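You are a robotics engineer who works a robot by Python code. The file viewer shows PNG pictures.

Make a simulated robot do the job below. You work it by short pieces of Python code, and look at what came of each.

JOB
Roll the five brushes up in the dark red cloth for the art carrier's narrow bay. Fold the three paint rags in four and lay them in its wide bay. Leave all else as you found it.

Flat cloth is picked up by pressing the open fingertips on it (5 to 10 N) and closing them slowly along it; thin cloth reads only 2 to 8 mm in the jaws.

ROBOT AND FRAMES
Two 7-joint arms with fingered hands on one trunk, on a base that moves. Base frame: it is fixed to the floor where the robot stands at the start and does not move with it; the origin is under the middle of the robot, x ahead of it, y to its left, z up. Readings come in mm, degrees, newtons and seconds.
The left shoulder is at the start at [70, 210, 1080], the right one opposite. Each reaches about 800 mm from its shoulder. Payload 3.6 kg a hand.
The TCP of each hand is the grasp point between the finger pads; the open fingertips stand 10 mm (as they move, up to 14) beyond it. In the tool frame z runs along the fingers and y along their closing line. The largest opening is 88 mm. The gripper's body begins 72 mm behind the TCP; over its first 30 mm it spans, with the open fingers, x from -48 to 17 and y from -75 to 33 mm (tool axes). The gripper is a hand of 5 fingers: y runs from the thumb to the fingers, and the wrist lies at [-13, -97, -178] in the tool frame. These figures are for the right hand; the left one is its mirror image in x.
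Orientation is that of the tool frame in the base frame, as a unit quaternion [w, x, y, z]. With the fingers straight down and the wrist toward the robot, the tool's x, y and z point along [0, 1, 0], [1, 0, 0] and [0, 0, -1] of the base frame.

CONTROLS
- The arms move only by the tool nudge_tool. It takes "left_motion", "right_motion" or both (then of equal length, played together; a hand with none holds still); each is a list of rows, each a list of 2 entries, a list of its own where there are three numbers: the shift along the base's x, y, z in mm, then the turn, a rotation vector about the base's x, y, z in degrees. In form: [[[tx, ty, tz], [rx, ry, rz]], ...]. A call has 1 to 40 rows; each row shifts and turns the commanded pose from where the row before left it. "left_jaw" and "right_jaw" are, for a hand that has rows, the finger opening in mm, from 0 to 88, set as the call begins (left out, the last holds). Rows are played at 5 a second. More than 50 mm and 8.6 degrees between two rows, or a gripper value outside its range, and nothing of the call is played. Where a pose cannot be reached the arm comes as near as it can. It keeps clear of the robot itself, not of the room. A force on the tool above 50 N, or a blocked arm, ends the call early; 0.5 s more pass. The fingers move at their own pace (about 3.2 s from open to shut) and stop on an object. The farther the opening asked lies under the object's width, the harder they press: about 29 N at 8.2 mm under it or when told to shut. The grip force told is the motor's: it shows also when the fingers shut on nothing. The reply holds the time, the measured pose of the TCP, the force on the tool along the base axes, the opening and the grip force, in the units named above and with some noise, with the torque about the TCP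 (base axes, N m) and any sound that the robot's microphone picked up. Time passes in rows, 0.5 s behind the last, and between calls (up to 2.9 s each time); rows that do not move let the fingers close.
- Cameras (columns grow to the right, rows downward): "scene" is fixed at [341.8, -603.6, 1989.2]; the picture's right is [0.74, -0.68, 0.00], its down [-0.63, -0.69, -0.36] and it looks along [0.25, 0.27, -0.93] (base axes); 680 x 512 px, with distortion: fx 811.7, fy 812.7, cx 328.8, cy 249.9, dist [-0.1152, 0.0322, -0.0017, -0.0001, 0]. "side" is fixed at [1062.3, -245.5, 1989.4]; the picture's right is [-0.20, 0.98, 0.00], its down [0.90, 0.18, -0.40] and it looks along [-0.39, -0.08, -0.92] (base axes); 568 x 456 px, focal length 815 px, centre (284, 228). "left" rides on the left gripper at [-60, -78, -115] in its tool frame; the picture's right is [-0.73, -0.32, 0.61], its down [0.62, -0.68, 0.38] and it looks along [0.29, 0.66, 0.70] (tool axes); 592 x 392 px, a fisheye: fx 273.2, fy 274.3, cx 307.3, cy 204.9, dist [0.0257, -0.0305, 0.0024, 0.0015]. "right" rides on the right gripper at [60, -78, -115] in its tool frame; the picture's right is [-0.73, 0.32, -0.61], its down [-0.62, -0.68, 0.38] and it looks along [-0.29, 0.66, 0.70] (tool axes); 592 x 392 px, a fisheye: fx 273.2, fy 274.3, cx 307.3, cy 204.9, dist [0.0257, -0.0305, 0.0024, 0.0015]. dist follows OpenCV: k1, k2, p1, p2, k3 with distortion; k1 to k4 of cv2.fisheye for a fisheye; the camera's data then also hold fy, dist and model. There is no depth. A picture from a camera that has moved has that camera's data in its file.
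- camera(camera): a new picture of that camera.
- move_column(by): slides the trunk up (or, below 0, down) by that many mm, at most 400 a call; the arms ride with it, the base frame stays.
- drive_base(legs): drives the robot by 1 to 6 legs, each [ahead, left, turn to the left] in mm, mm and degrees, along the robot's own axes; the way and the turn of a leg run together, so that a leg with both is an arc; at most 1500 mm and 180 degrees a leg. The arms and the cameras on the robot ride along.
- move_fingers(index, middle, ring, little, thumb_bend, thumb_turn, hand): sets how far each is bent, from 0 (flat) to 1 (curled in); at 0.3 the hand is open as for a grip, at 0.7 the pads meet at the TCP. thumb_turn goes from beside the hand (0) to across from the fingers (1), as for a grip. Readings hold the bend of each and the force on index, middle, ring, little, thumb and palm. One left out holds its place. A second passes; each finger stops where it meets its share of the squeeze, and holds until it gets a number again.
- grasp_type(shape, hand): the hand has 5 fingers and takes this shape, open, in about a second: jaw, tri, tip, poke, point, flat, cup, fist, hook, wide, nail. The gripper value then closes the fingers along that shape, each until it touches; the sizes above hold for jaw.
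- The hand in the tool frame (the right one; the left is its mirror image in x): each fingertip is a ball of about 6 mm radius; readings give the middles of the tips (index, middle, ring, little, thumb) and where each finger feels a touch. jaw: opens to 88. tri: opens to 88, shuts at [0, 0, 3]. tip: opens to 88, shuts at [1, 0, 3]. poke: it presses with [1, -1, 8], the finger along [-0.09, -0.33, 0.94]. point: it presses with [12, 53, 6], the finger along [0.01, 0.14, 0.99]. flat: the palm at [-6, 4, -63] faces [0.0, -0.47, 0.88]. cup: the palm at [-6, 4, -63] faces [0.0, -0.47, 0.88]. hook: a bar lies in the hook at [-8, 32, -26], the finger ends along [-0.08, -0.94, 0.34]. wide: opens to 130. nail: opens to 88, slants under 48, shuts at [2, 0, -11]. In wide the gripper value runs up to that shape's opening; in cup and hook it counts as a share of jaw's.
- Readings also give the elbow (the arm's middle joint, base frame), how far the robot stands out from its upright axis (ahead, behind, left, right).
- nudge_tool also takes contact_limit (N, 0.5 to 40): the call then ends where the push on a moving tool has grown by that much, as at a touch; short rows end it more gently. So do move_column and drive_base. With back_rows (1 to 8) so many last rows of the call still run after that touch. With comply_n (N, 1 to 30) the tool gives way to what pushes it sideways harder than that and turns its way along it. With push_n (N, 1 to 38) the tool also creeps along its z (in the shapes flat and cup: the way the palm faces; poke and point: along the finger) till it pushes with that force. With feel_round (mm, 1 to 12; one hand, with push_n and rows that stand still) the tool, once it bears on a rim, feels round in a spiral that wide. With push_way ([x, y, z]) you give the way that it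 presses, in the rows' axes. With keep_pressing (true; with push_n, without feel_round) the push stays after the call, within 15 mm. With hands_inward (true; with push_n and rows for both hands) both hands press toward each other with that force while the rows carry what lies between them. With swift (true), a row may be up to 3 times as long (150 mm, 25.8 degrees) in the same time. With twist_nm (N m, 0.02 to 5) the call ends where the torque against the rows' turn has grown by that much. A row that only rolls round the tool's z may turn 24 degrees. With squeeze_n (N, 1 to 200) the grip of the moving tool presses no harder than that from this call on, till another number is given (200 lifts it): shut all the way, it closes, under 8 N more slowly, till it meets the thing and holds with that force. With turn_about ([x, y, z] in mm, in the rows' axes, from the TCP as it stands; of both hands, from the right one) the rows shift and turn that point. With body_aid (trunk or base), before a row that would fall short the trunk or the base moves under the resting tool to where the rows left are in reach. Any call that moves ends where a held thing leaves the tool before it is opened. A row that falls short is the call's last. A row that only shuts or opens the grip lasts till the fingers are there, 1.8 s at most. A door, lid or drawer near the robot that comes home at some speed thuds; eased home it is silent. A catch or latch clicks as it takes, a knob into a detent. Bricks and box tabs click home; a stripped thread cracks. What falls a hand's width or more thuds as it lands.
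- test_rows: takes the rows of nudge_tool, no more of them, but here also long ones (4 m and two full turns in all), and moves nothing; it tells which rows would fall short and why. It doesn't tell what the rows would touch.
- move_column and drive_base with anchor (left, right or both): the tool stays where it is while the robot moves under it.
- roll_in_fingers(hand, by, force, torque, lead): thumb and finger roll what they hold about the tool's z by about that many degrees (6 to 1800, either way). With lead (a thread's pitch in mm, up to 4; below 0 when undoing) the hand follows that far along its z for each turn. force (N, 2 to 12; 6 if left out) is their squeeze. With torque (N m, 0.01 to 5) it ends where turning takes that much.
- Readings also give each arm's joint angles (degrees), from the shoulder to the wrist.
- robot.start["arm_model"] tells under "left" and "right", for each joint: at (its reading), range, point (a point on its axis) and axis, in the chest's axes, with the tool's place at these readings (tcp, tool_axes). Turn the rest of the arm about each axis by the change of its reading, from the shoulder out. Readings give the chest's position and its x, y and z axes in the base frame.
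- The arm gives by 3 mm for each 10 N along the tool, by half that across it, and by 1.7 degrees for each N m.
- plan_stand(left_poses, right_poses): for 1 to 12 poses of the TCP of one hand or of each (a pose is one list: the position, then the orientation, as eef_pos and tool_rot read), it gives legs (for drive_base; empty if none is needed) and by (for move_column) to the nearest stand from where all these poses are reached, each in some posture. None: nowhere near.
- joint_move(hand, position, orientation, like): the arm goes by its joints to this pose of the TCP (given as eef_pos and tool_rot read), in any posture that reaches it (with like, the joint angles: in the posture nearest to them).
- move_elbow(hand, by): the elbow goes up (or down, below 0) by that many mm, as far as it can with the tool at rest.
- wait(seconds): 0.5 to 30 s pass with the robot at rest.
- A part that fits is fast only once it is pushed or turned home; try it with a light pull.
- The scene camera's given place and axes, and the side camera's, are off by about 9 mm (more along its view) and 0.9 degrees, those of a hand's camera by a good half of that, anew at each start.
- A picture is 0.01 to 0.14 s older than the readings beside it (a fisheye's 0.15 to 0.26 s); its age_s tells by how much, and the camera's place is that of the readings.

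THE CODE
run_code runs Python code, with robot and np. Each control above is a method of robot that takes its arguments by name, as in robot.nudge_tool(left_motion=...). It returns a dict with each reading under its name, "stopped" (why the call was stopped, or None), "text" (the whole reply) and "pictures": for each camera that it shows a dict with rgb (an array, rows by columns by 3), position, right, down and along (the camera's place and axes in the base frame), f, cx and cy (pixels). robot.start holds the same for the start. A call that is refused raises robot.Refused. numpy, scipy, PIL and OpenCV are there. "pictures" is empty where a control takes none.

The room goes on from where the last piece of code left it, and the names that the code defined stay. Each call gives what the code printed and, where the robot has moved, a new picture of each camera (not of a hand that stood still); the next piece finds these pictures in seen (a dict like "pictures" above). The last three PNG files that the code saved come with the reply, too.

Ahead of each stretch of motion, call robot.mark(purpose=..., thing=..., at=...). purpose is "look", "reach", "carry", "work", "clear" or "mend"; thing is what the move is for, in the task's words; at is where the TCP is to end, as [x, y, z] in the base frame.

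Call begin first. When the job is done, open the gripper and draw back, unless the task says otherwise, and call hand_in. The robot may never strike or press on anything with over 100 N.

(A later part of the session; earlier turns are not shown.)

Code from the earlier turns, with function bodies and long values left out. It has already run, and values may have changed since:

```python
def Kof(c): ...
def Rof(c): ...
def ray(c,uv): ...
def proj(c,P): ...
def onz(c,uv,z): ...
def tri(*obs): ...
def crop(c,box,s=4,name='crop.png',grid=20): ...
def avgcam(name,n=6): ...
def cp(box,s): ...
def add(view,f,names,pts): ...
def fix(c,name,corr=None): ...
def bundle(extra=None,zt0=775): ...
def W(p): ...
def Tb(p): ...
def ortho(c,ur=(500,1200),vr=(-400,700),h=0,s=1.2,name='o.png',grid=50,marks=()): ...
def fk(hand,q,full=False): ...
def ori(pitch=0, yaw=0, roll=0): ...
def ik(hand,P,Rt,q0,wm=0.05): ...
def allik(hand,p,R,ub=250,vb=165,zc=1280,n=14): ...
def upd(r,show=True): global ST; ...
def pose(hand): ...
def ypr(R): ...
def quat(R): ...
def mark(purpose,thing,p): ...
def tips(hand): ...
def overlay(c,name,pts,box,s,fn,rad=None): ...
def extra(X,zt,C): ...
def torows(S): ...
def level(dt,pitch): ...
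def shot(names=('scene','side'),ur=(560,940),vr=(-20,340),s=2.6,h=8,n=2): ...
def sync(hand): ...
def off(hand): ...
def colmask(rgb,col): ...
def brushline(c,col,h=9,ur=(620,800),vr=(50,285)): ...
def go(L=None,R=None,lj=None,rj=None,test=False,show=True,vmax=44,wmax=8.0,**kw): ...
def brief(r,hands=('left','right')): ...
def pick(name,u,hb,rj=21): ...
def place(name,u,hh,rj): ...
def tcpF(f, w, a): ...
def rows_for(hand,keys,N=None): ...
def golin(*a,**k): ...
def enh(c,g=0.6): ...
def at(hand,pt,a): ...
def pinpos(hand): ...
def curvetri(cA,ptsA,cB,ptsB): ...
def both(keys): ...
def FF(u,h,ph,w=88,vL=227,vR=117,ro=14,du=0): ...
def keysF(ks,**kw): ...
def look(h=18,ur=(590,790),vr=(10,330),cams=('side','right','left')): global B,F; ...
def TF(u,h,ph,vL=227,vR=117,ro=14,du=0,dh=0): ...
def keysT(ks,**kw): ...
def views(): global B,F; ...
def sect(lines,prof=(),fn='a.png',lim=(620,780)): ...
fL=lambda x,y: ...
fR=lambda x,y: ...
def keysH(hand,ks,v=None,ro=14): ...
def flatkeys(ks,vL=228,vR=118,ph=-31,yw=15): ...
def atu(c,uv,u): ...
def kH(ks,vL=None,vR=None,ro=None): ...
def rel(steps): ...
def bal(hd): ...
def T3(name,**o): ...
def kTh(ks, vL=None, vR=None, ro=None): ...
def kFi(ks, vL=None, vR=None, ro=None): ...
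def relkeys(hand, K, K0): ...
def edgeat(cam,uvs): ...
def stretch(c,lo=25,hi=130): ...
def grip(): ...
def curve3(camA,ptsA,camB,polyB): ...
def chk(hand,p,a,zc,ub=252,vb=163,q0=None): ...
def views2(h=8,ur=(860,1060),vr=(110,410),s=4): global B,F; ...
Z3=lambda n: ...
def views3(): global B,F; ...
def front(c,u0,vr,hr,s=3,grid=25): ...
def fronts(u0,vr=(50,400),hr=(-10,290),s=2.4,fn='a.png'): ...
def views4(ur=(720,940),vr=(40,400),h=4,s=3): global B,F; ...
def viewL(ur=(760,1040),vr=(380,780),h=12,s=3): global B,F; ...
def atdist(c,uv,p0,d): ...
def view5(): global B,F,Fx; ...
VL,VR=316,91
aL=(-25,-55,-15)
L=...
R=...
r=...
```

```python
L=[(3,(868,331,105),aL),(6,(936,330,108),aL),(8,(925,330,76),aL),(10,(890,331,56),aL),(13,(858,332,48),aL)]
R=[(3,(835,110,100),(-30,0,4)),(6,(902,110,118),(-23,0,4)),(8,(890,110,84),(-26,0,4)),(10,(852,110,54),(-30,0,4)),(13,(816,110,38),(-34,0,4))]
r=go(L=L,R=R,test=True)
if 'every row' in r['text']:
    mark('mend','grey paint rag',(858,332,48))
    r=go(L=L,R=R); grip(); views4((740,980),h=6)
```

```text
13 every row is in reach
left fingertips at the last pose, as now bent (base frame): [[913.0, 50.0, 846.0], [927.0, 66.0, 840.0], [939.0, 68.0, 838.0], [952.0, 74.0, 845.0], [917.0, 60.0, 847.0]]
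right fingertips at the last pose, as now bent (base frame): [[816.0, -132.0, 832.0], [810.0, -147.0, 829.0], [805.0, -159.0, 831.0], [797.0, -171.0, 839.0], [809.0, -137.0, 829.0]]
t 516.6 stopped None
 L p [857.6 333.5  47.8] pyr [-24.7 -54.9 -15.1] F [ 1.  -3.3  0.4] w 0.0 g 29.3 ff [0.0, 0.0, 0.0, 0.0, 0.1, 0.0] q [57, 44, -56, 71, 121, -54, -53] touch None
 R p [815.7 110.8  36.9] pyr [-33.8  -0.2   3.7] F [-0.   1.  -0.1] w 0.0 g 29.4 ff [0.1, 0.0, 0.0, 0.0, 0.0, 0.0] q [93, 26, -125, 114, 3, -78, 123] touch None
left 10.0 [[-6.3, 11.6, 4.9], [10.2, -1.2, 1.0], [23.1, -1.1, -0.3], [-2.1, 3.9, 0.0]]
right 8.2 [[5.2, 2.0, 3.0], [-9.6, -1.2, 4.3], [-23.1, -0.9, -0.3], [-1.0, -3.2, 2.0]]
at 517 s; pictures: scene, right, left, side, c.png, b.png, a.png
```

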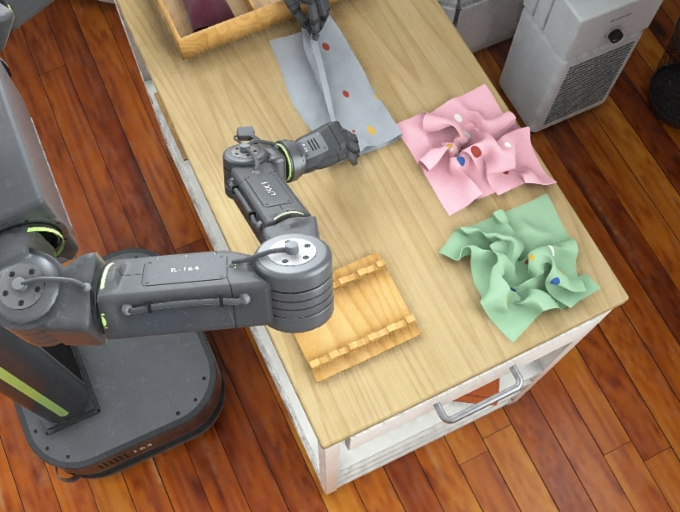

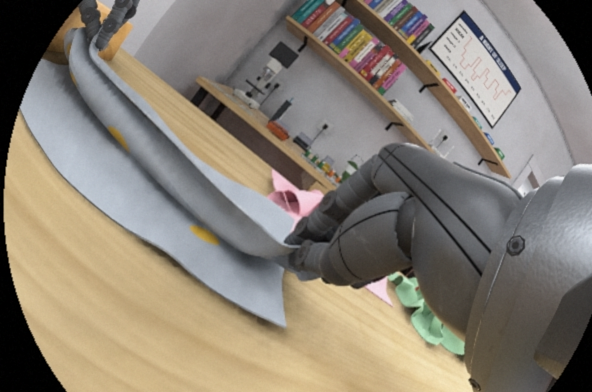

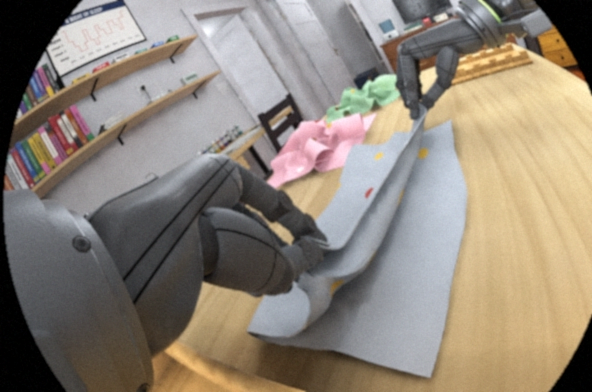

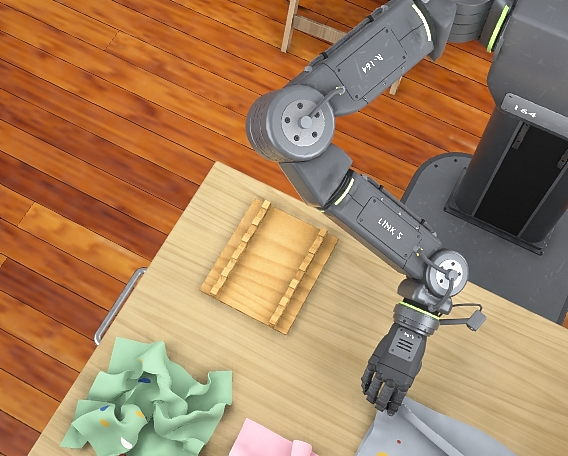

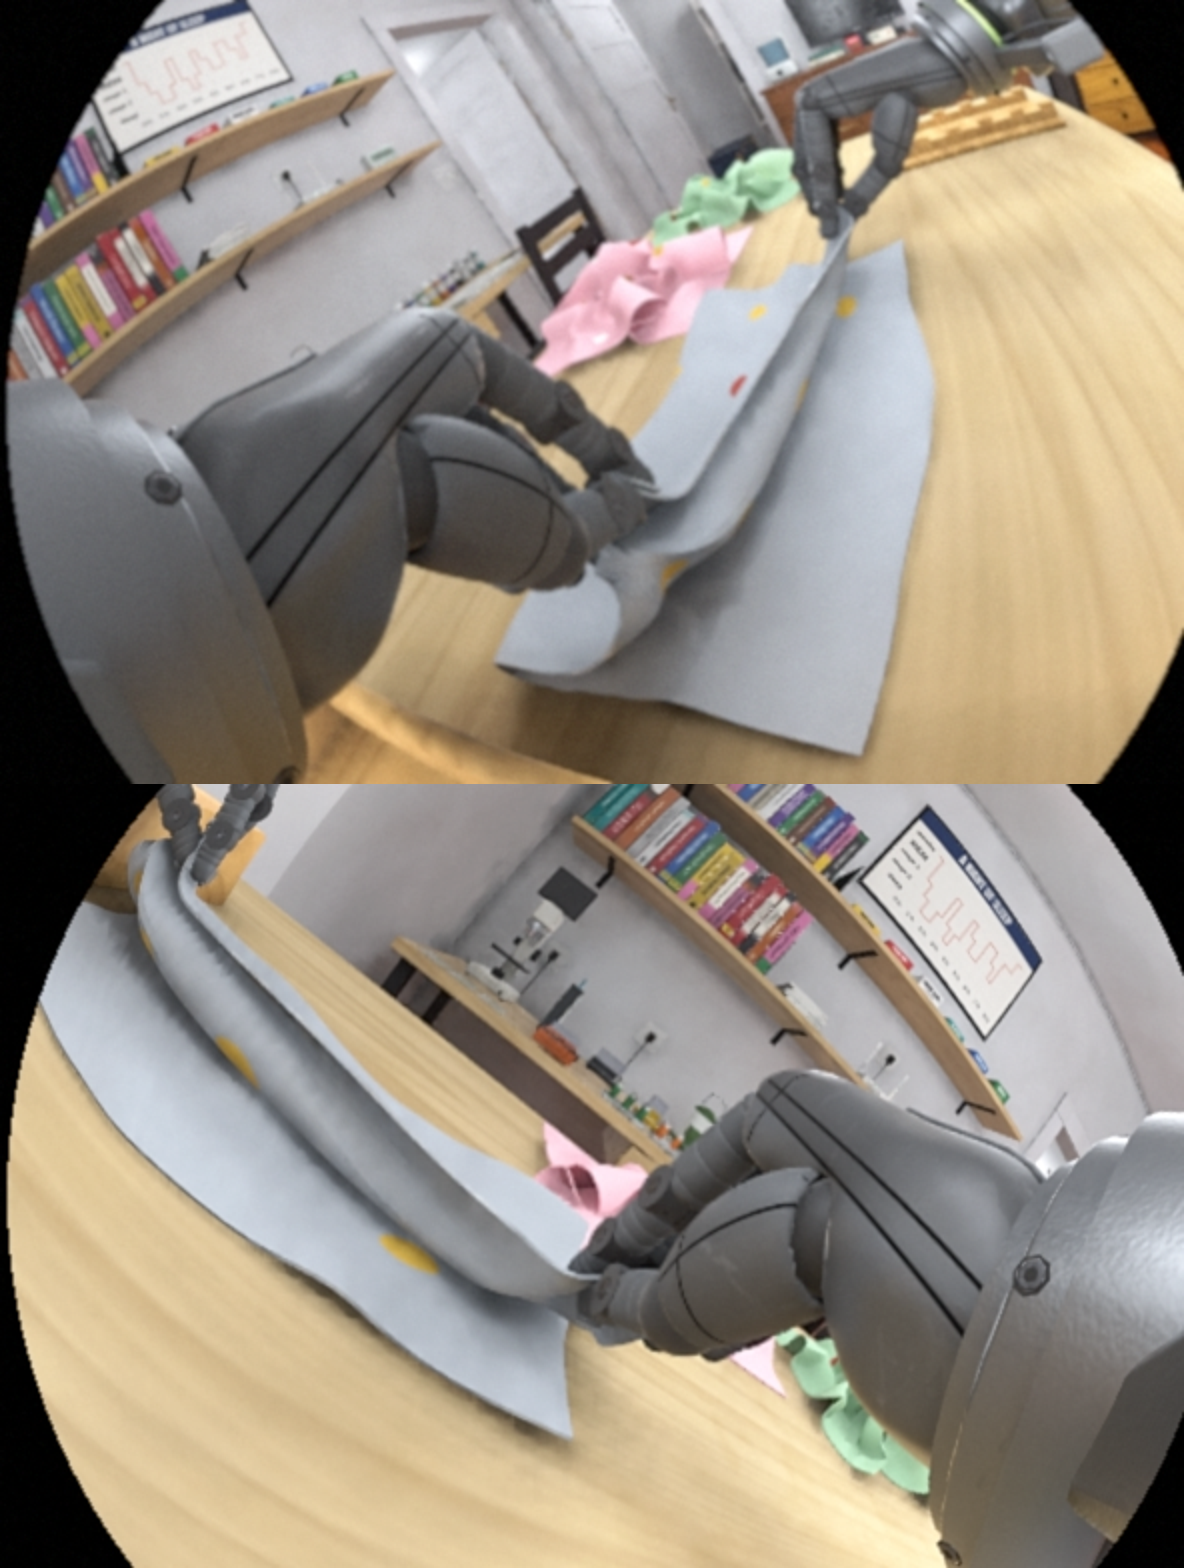

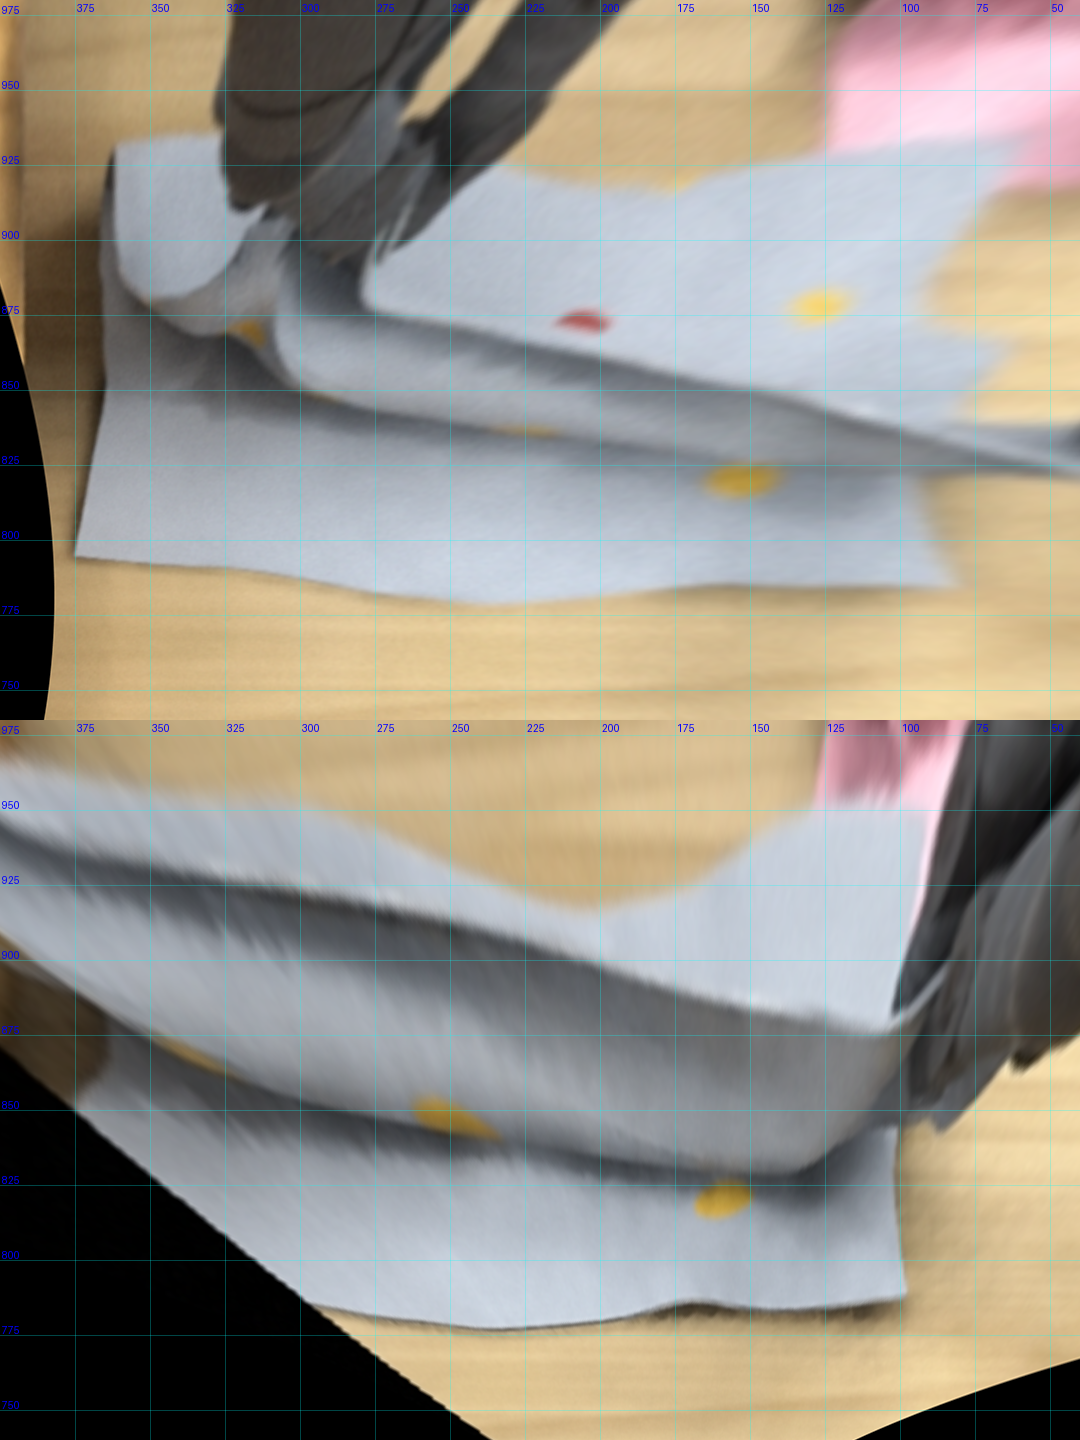

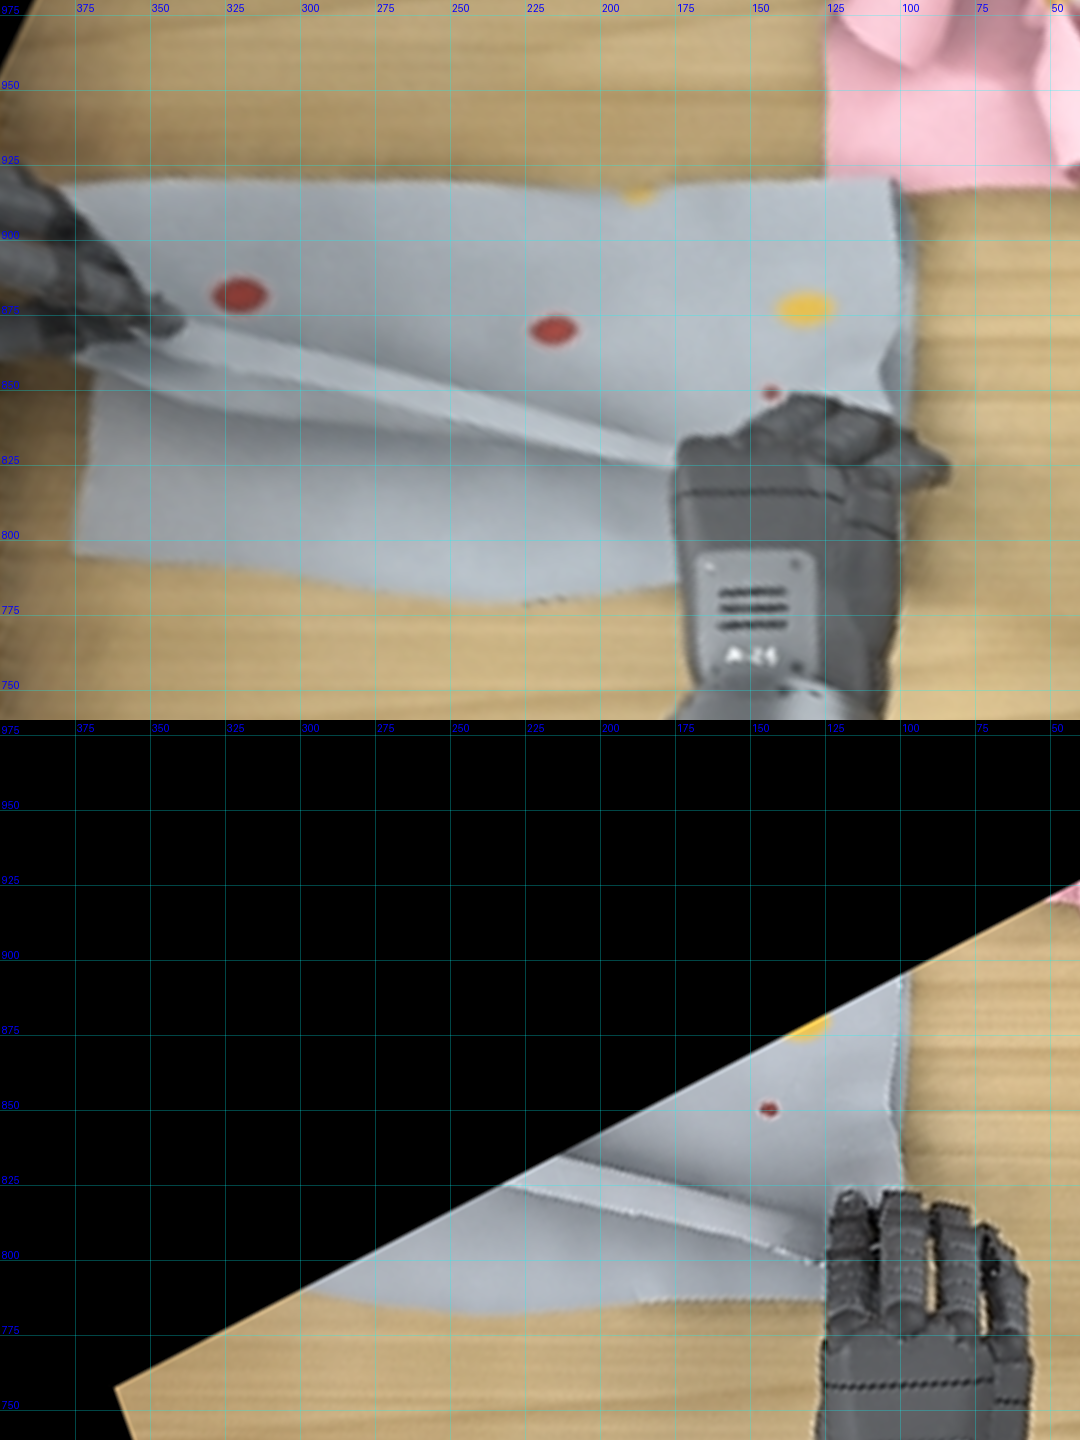

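```python
mark('clear','grey paint rag',(835,336,50))
r=go(L=[(2,(856,333,48),aL),(7,(835,337,50),aL)],lj=34); grip(); views4((740,980),h=6)
```

```text
t 519.8 stopped None
 L p [834.3 337.9  49.9] pyr [-24.6 -54.9 -15.1] F [ 0.9 -1.3  1.3] w 34.8 g 0.0 ff [0.0, 0.0, 0.0, 0.0, 0.0, 0.0] q [54, 49, -56, 78, 121, -52, -50] touch None
left 48.0 [[-5.3, 23.4, 3.7], [9.1, 23.4, 2.8], [23.9, 23.8, 0.0], [0.4, -24.3, 3.0]]
right 8.2 [[5.2, 2.0, 3.0], [-9.6, -1.2, 4.3], [-23.1, -0.9, -0.3], [-1.0, -3.2, 2.0]]
at 520 s; pictures: scene, left, side, c.png, b.png, a.png
```

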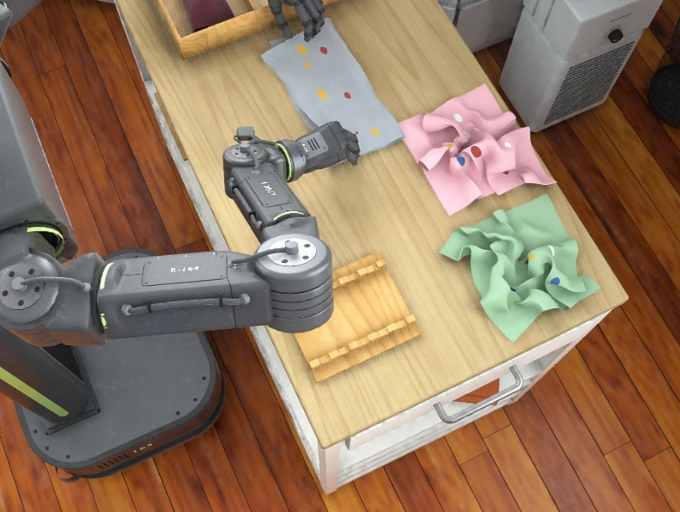

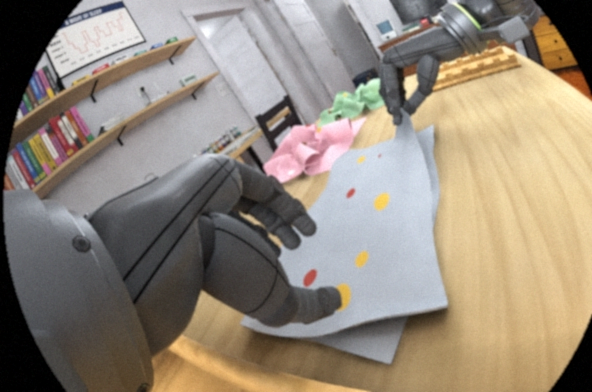

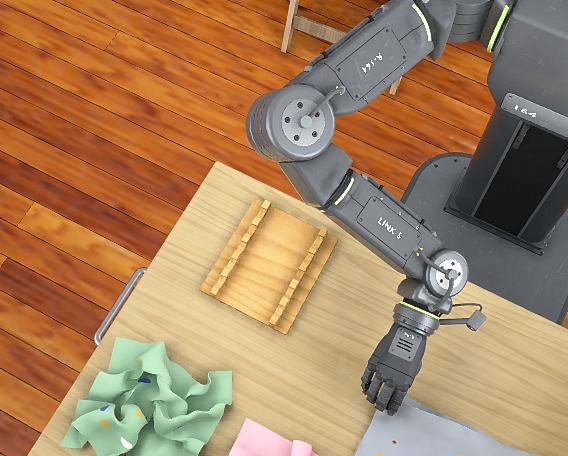

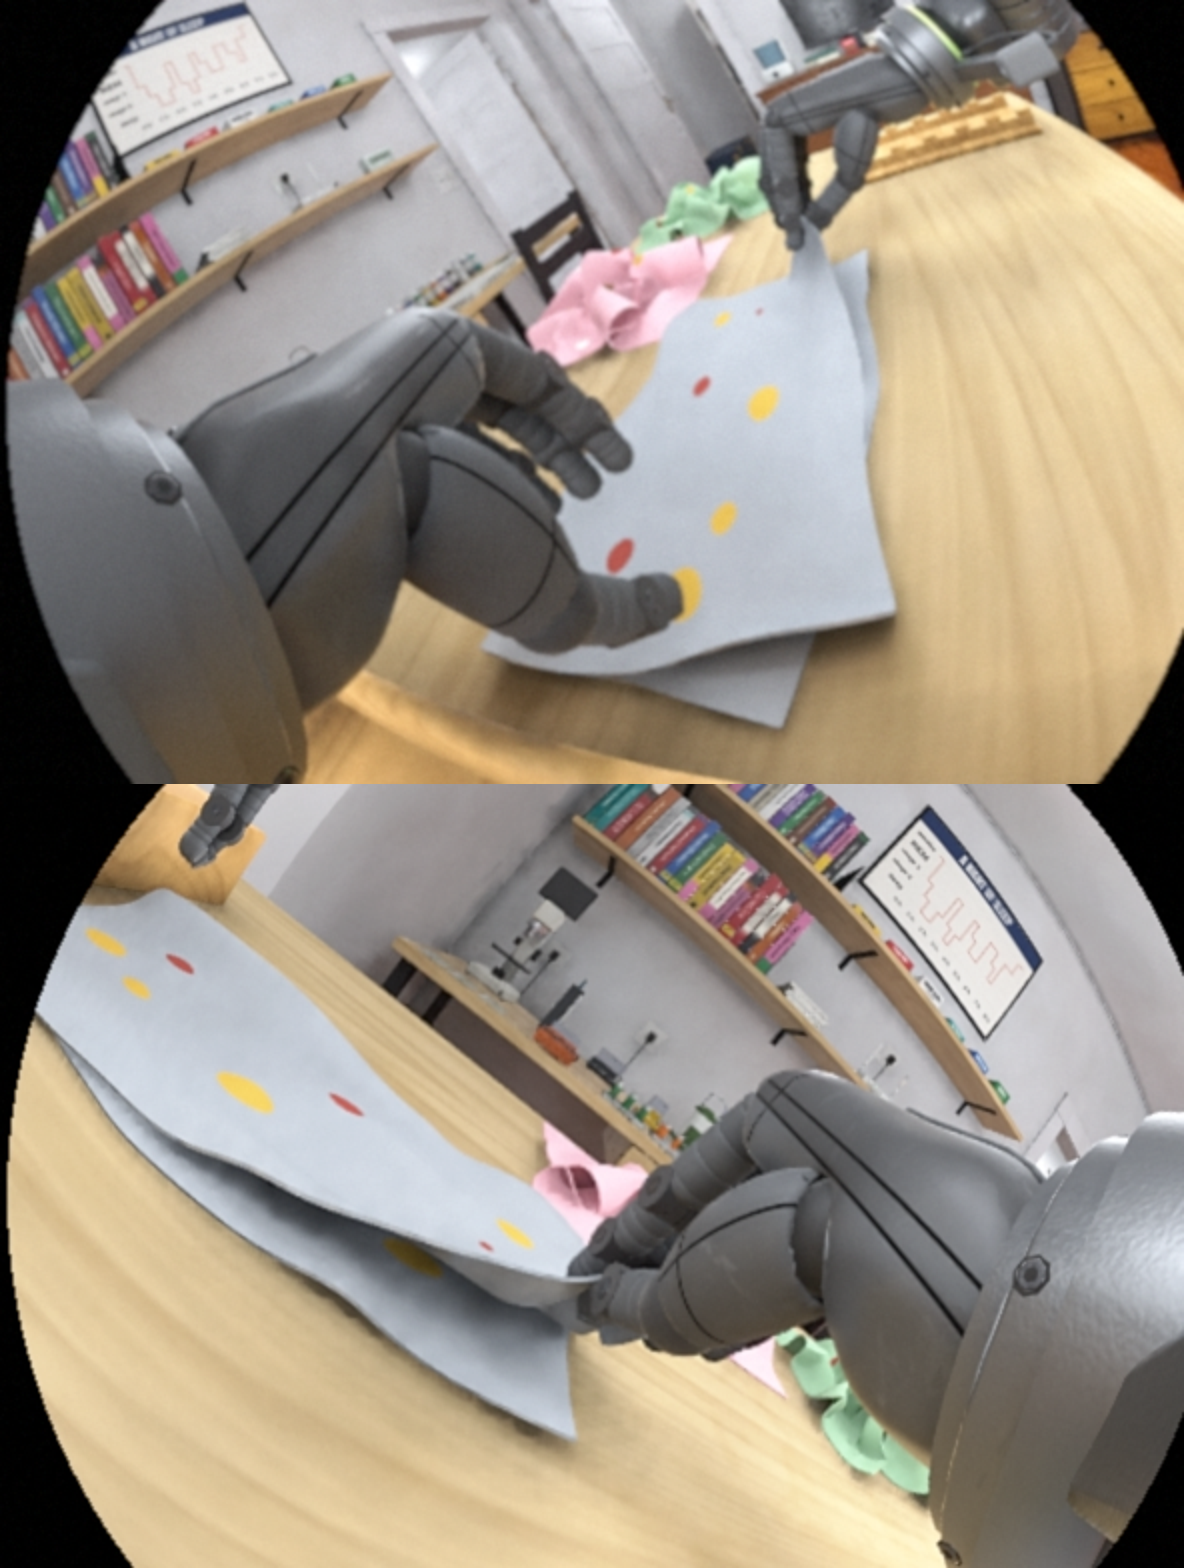

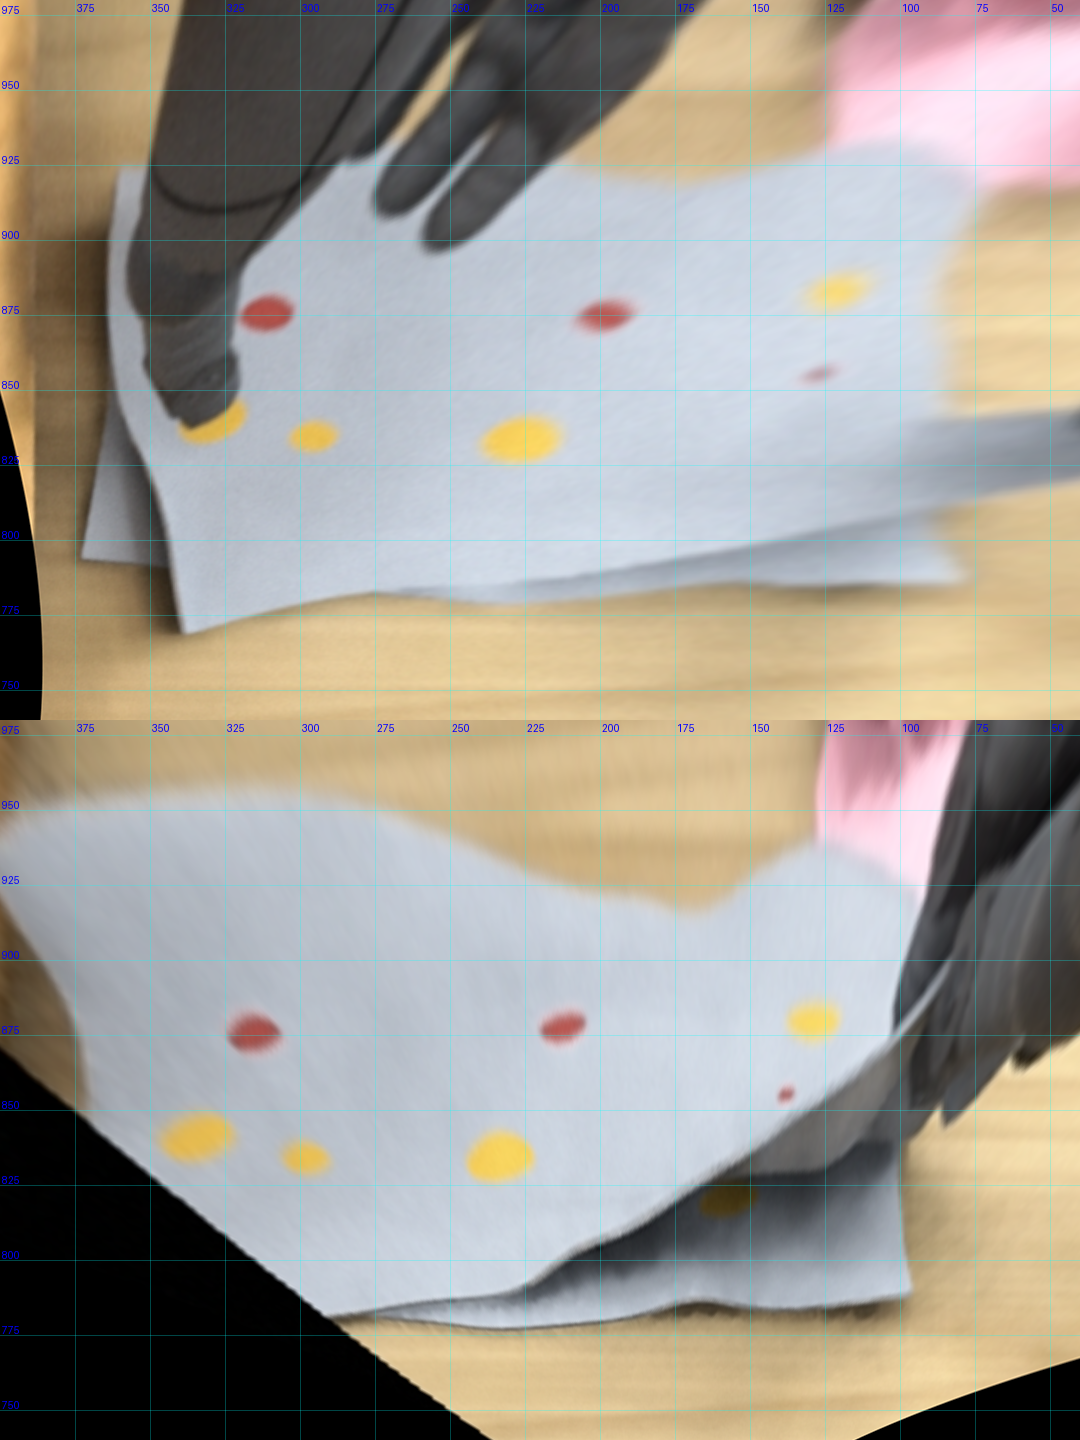

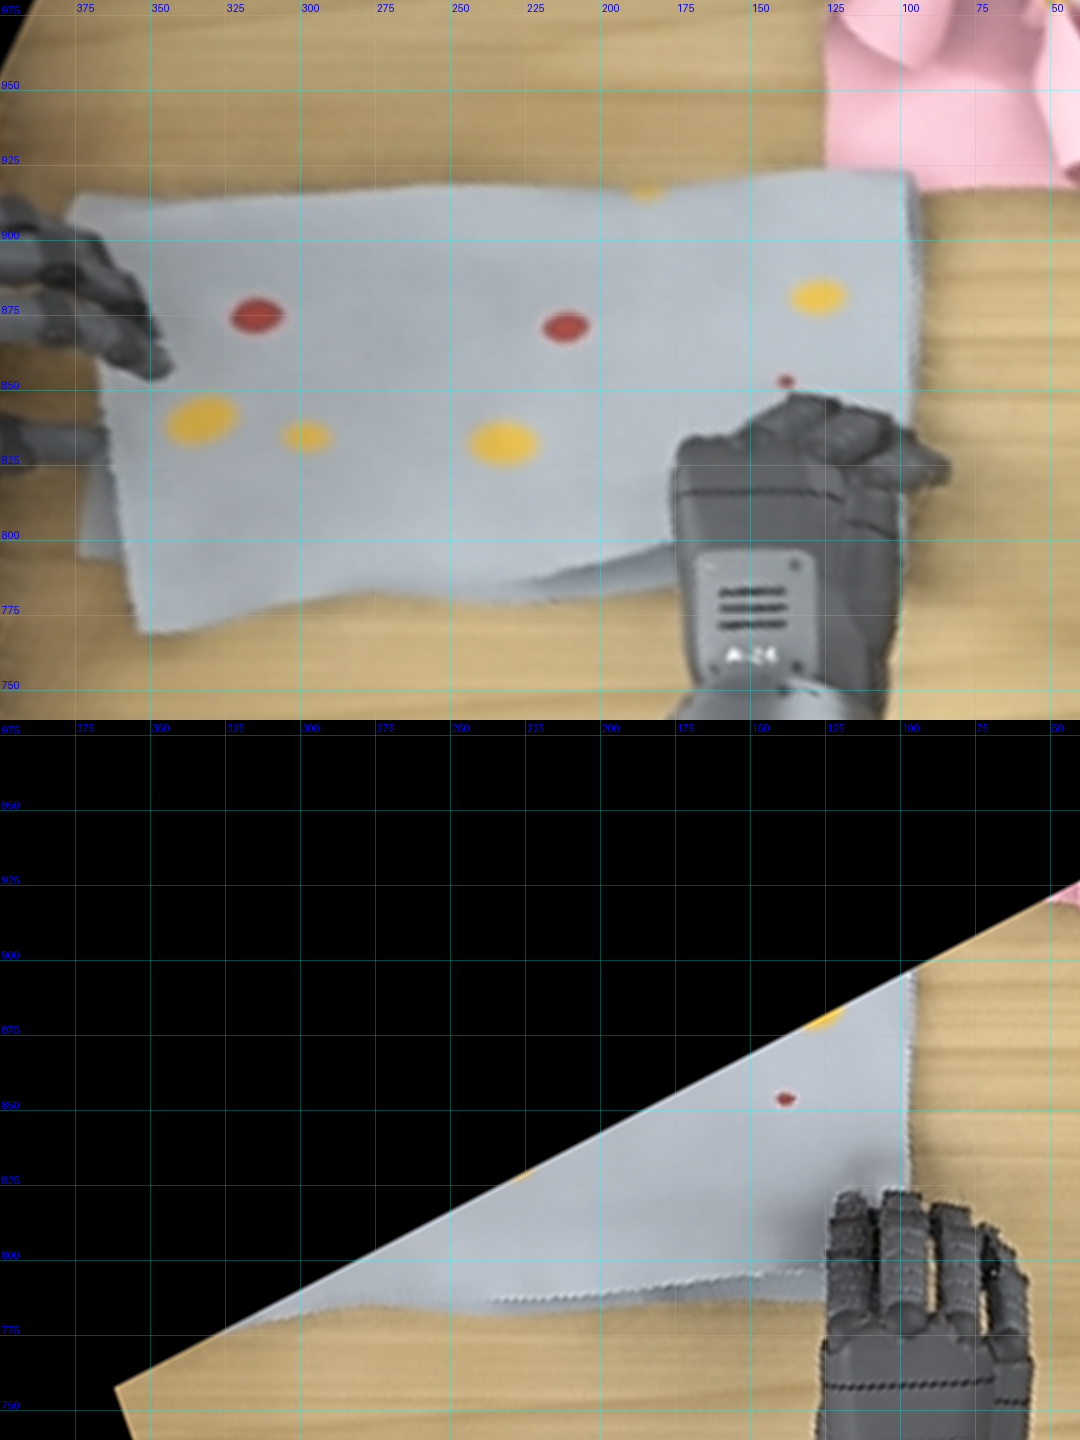

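```python
mark('clear','grey paint rag',(800,104,38))
r=go(R=[(2,(808,108,35),(-34,0,4)),(7,(797,104,37),(-34,0,4))],rj=32)
L=[(4,(842,300,66),(-17,-66,-9)),(13,(852,170,58),(-3,-88,0)),(16,(852,135,48),(-0.5,-90,0))]
R=[(3,(797,95,62),(-30,2,3)),(10,(850,-20,85),(-14,22,0)),(16,(880,-75,75),(-4,40,0))]
r=go(L=L,R=R,test=True)
if 'every row' in r['text']:
    mark('reach','grey paint rag',(852,122,20))
    r=go(L=L,R=R,lj=28,rj=28); views4((740,980),h=6)
```

```text
t 521.4 stopped None
 R p [797.  105.1  36.1] pyr [-33.8  -0.2   3.7] F [-0.4 -0.7 -0.1] w 32.4 g 0.0 ff [0.0, 0.0, 0.0, 0.0, 0.0, 0.1] q [93, 27, -126, 118, 2, -81, 124] touch None
16 every row is in reach
left fingertips at the last pose, as now bent (base frame): [[842.0, -144.0, 841.0], [855.0, -148.0, 841.0], [869.0, -154.0, 844.0], [880.0, -158.0, 854.0], [860.0, -101.0, 841.0]]
right fingertips at the last pose, as now bent (base frame): [[836.0, -320.0, 869.0], [842.0, -333.0, 869.0], [848.0, -345.0, 872.0], [853.0, -357.0, 882.0], [797.0, -342.0, 867.0]]
t 525.8 stopped None
 L p [852.  133.9  48.3] pyr [ -0.2 -89.9   0.1] F [0.7 0.  1.4] w 26.6 g 0.0 ff [0.1, 0.0, 0.0, 0.0, 0.1, 0.0] q [76, 10, -74, 53, 100, -69, -55] touch None
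 R p [879.6 -74.6  73.7] pyr [-3.7 39.7  0.2] F [-0.  -0.5  0.2] w 28.8 g 0.0 ff [0.0, 0.0, 0.0, 0.0, 0.1, 0.1] q [101, 49, -116, 80, 114, -34, -20] touch None
at 526 s; pictures: scene, right, left, side, c.png, b.png, a.png
```

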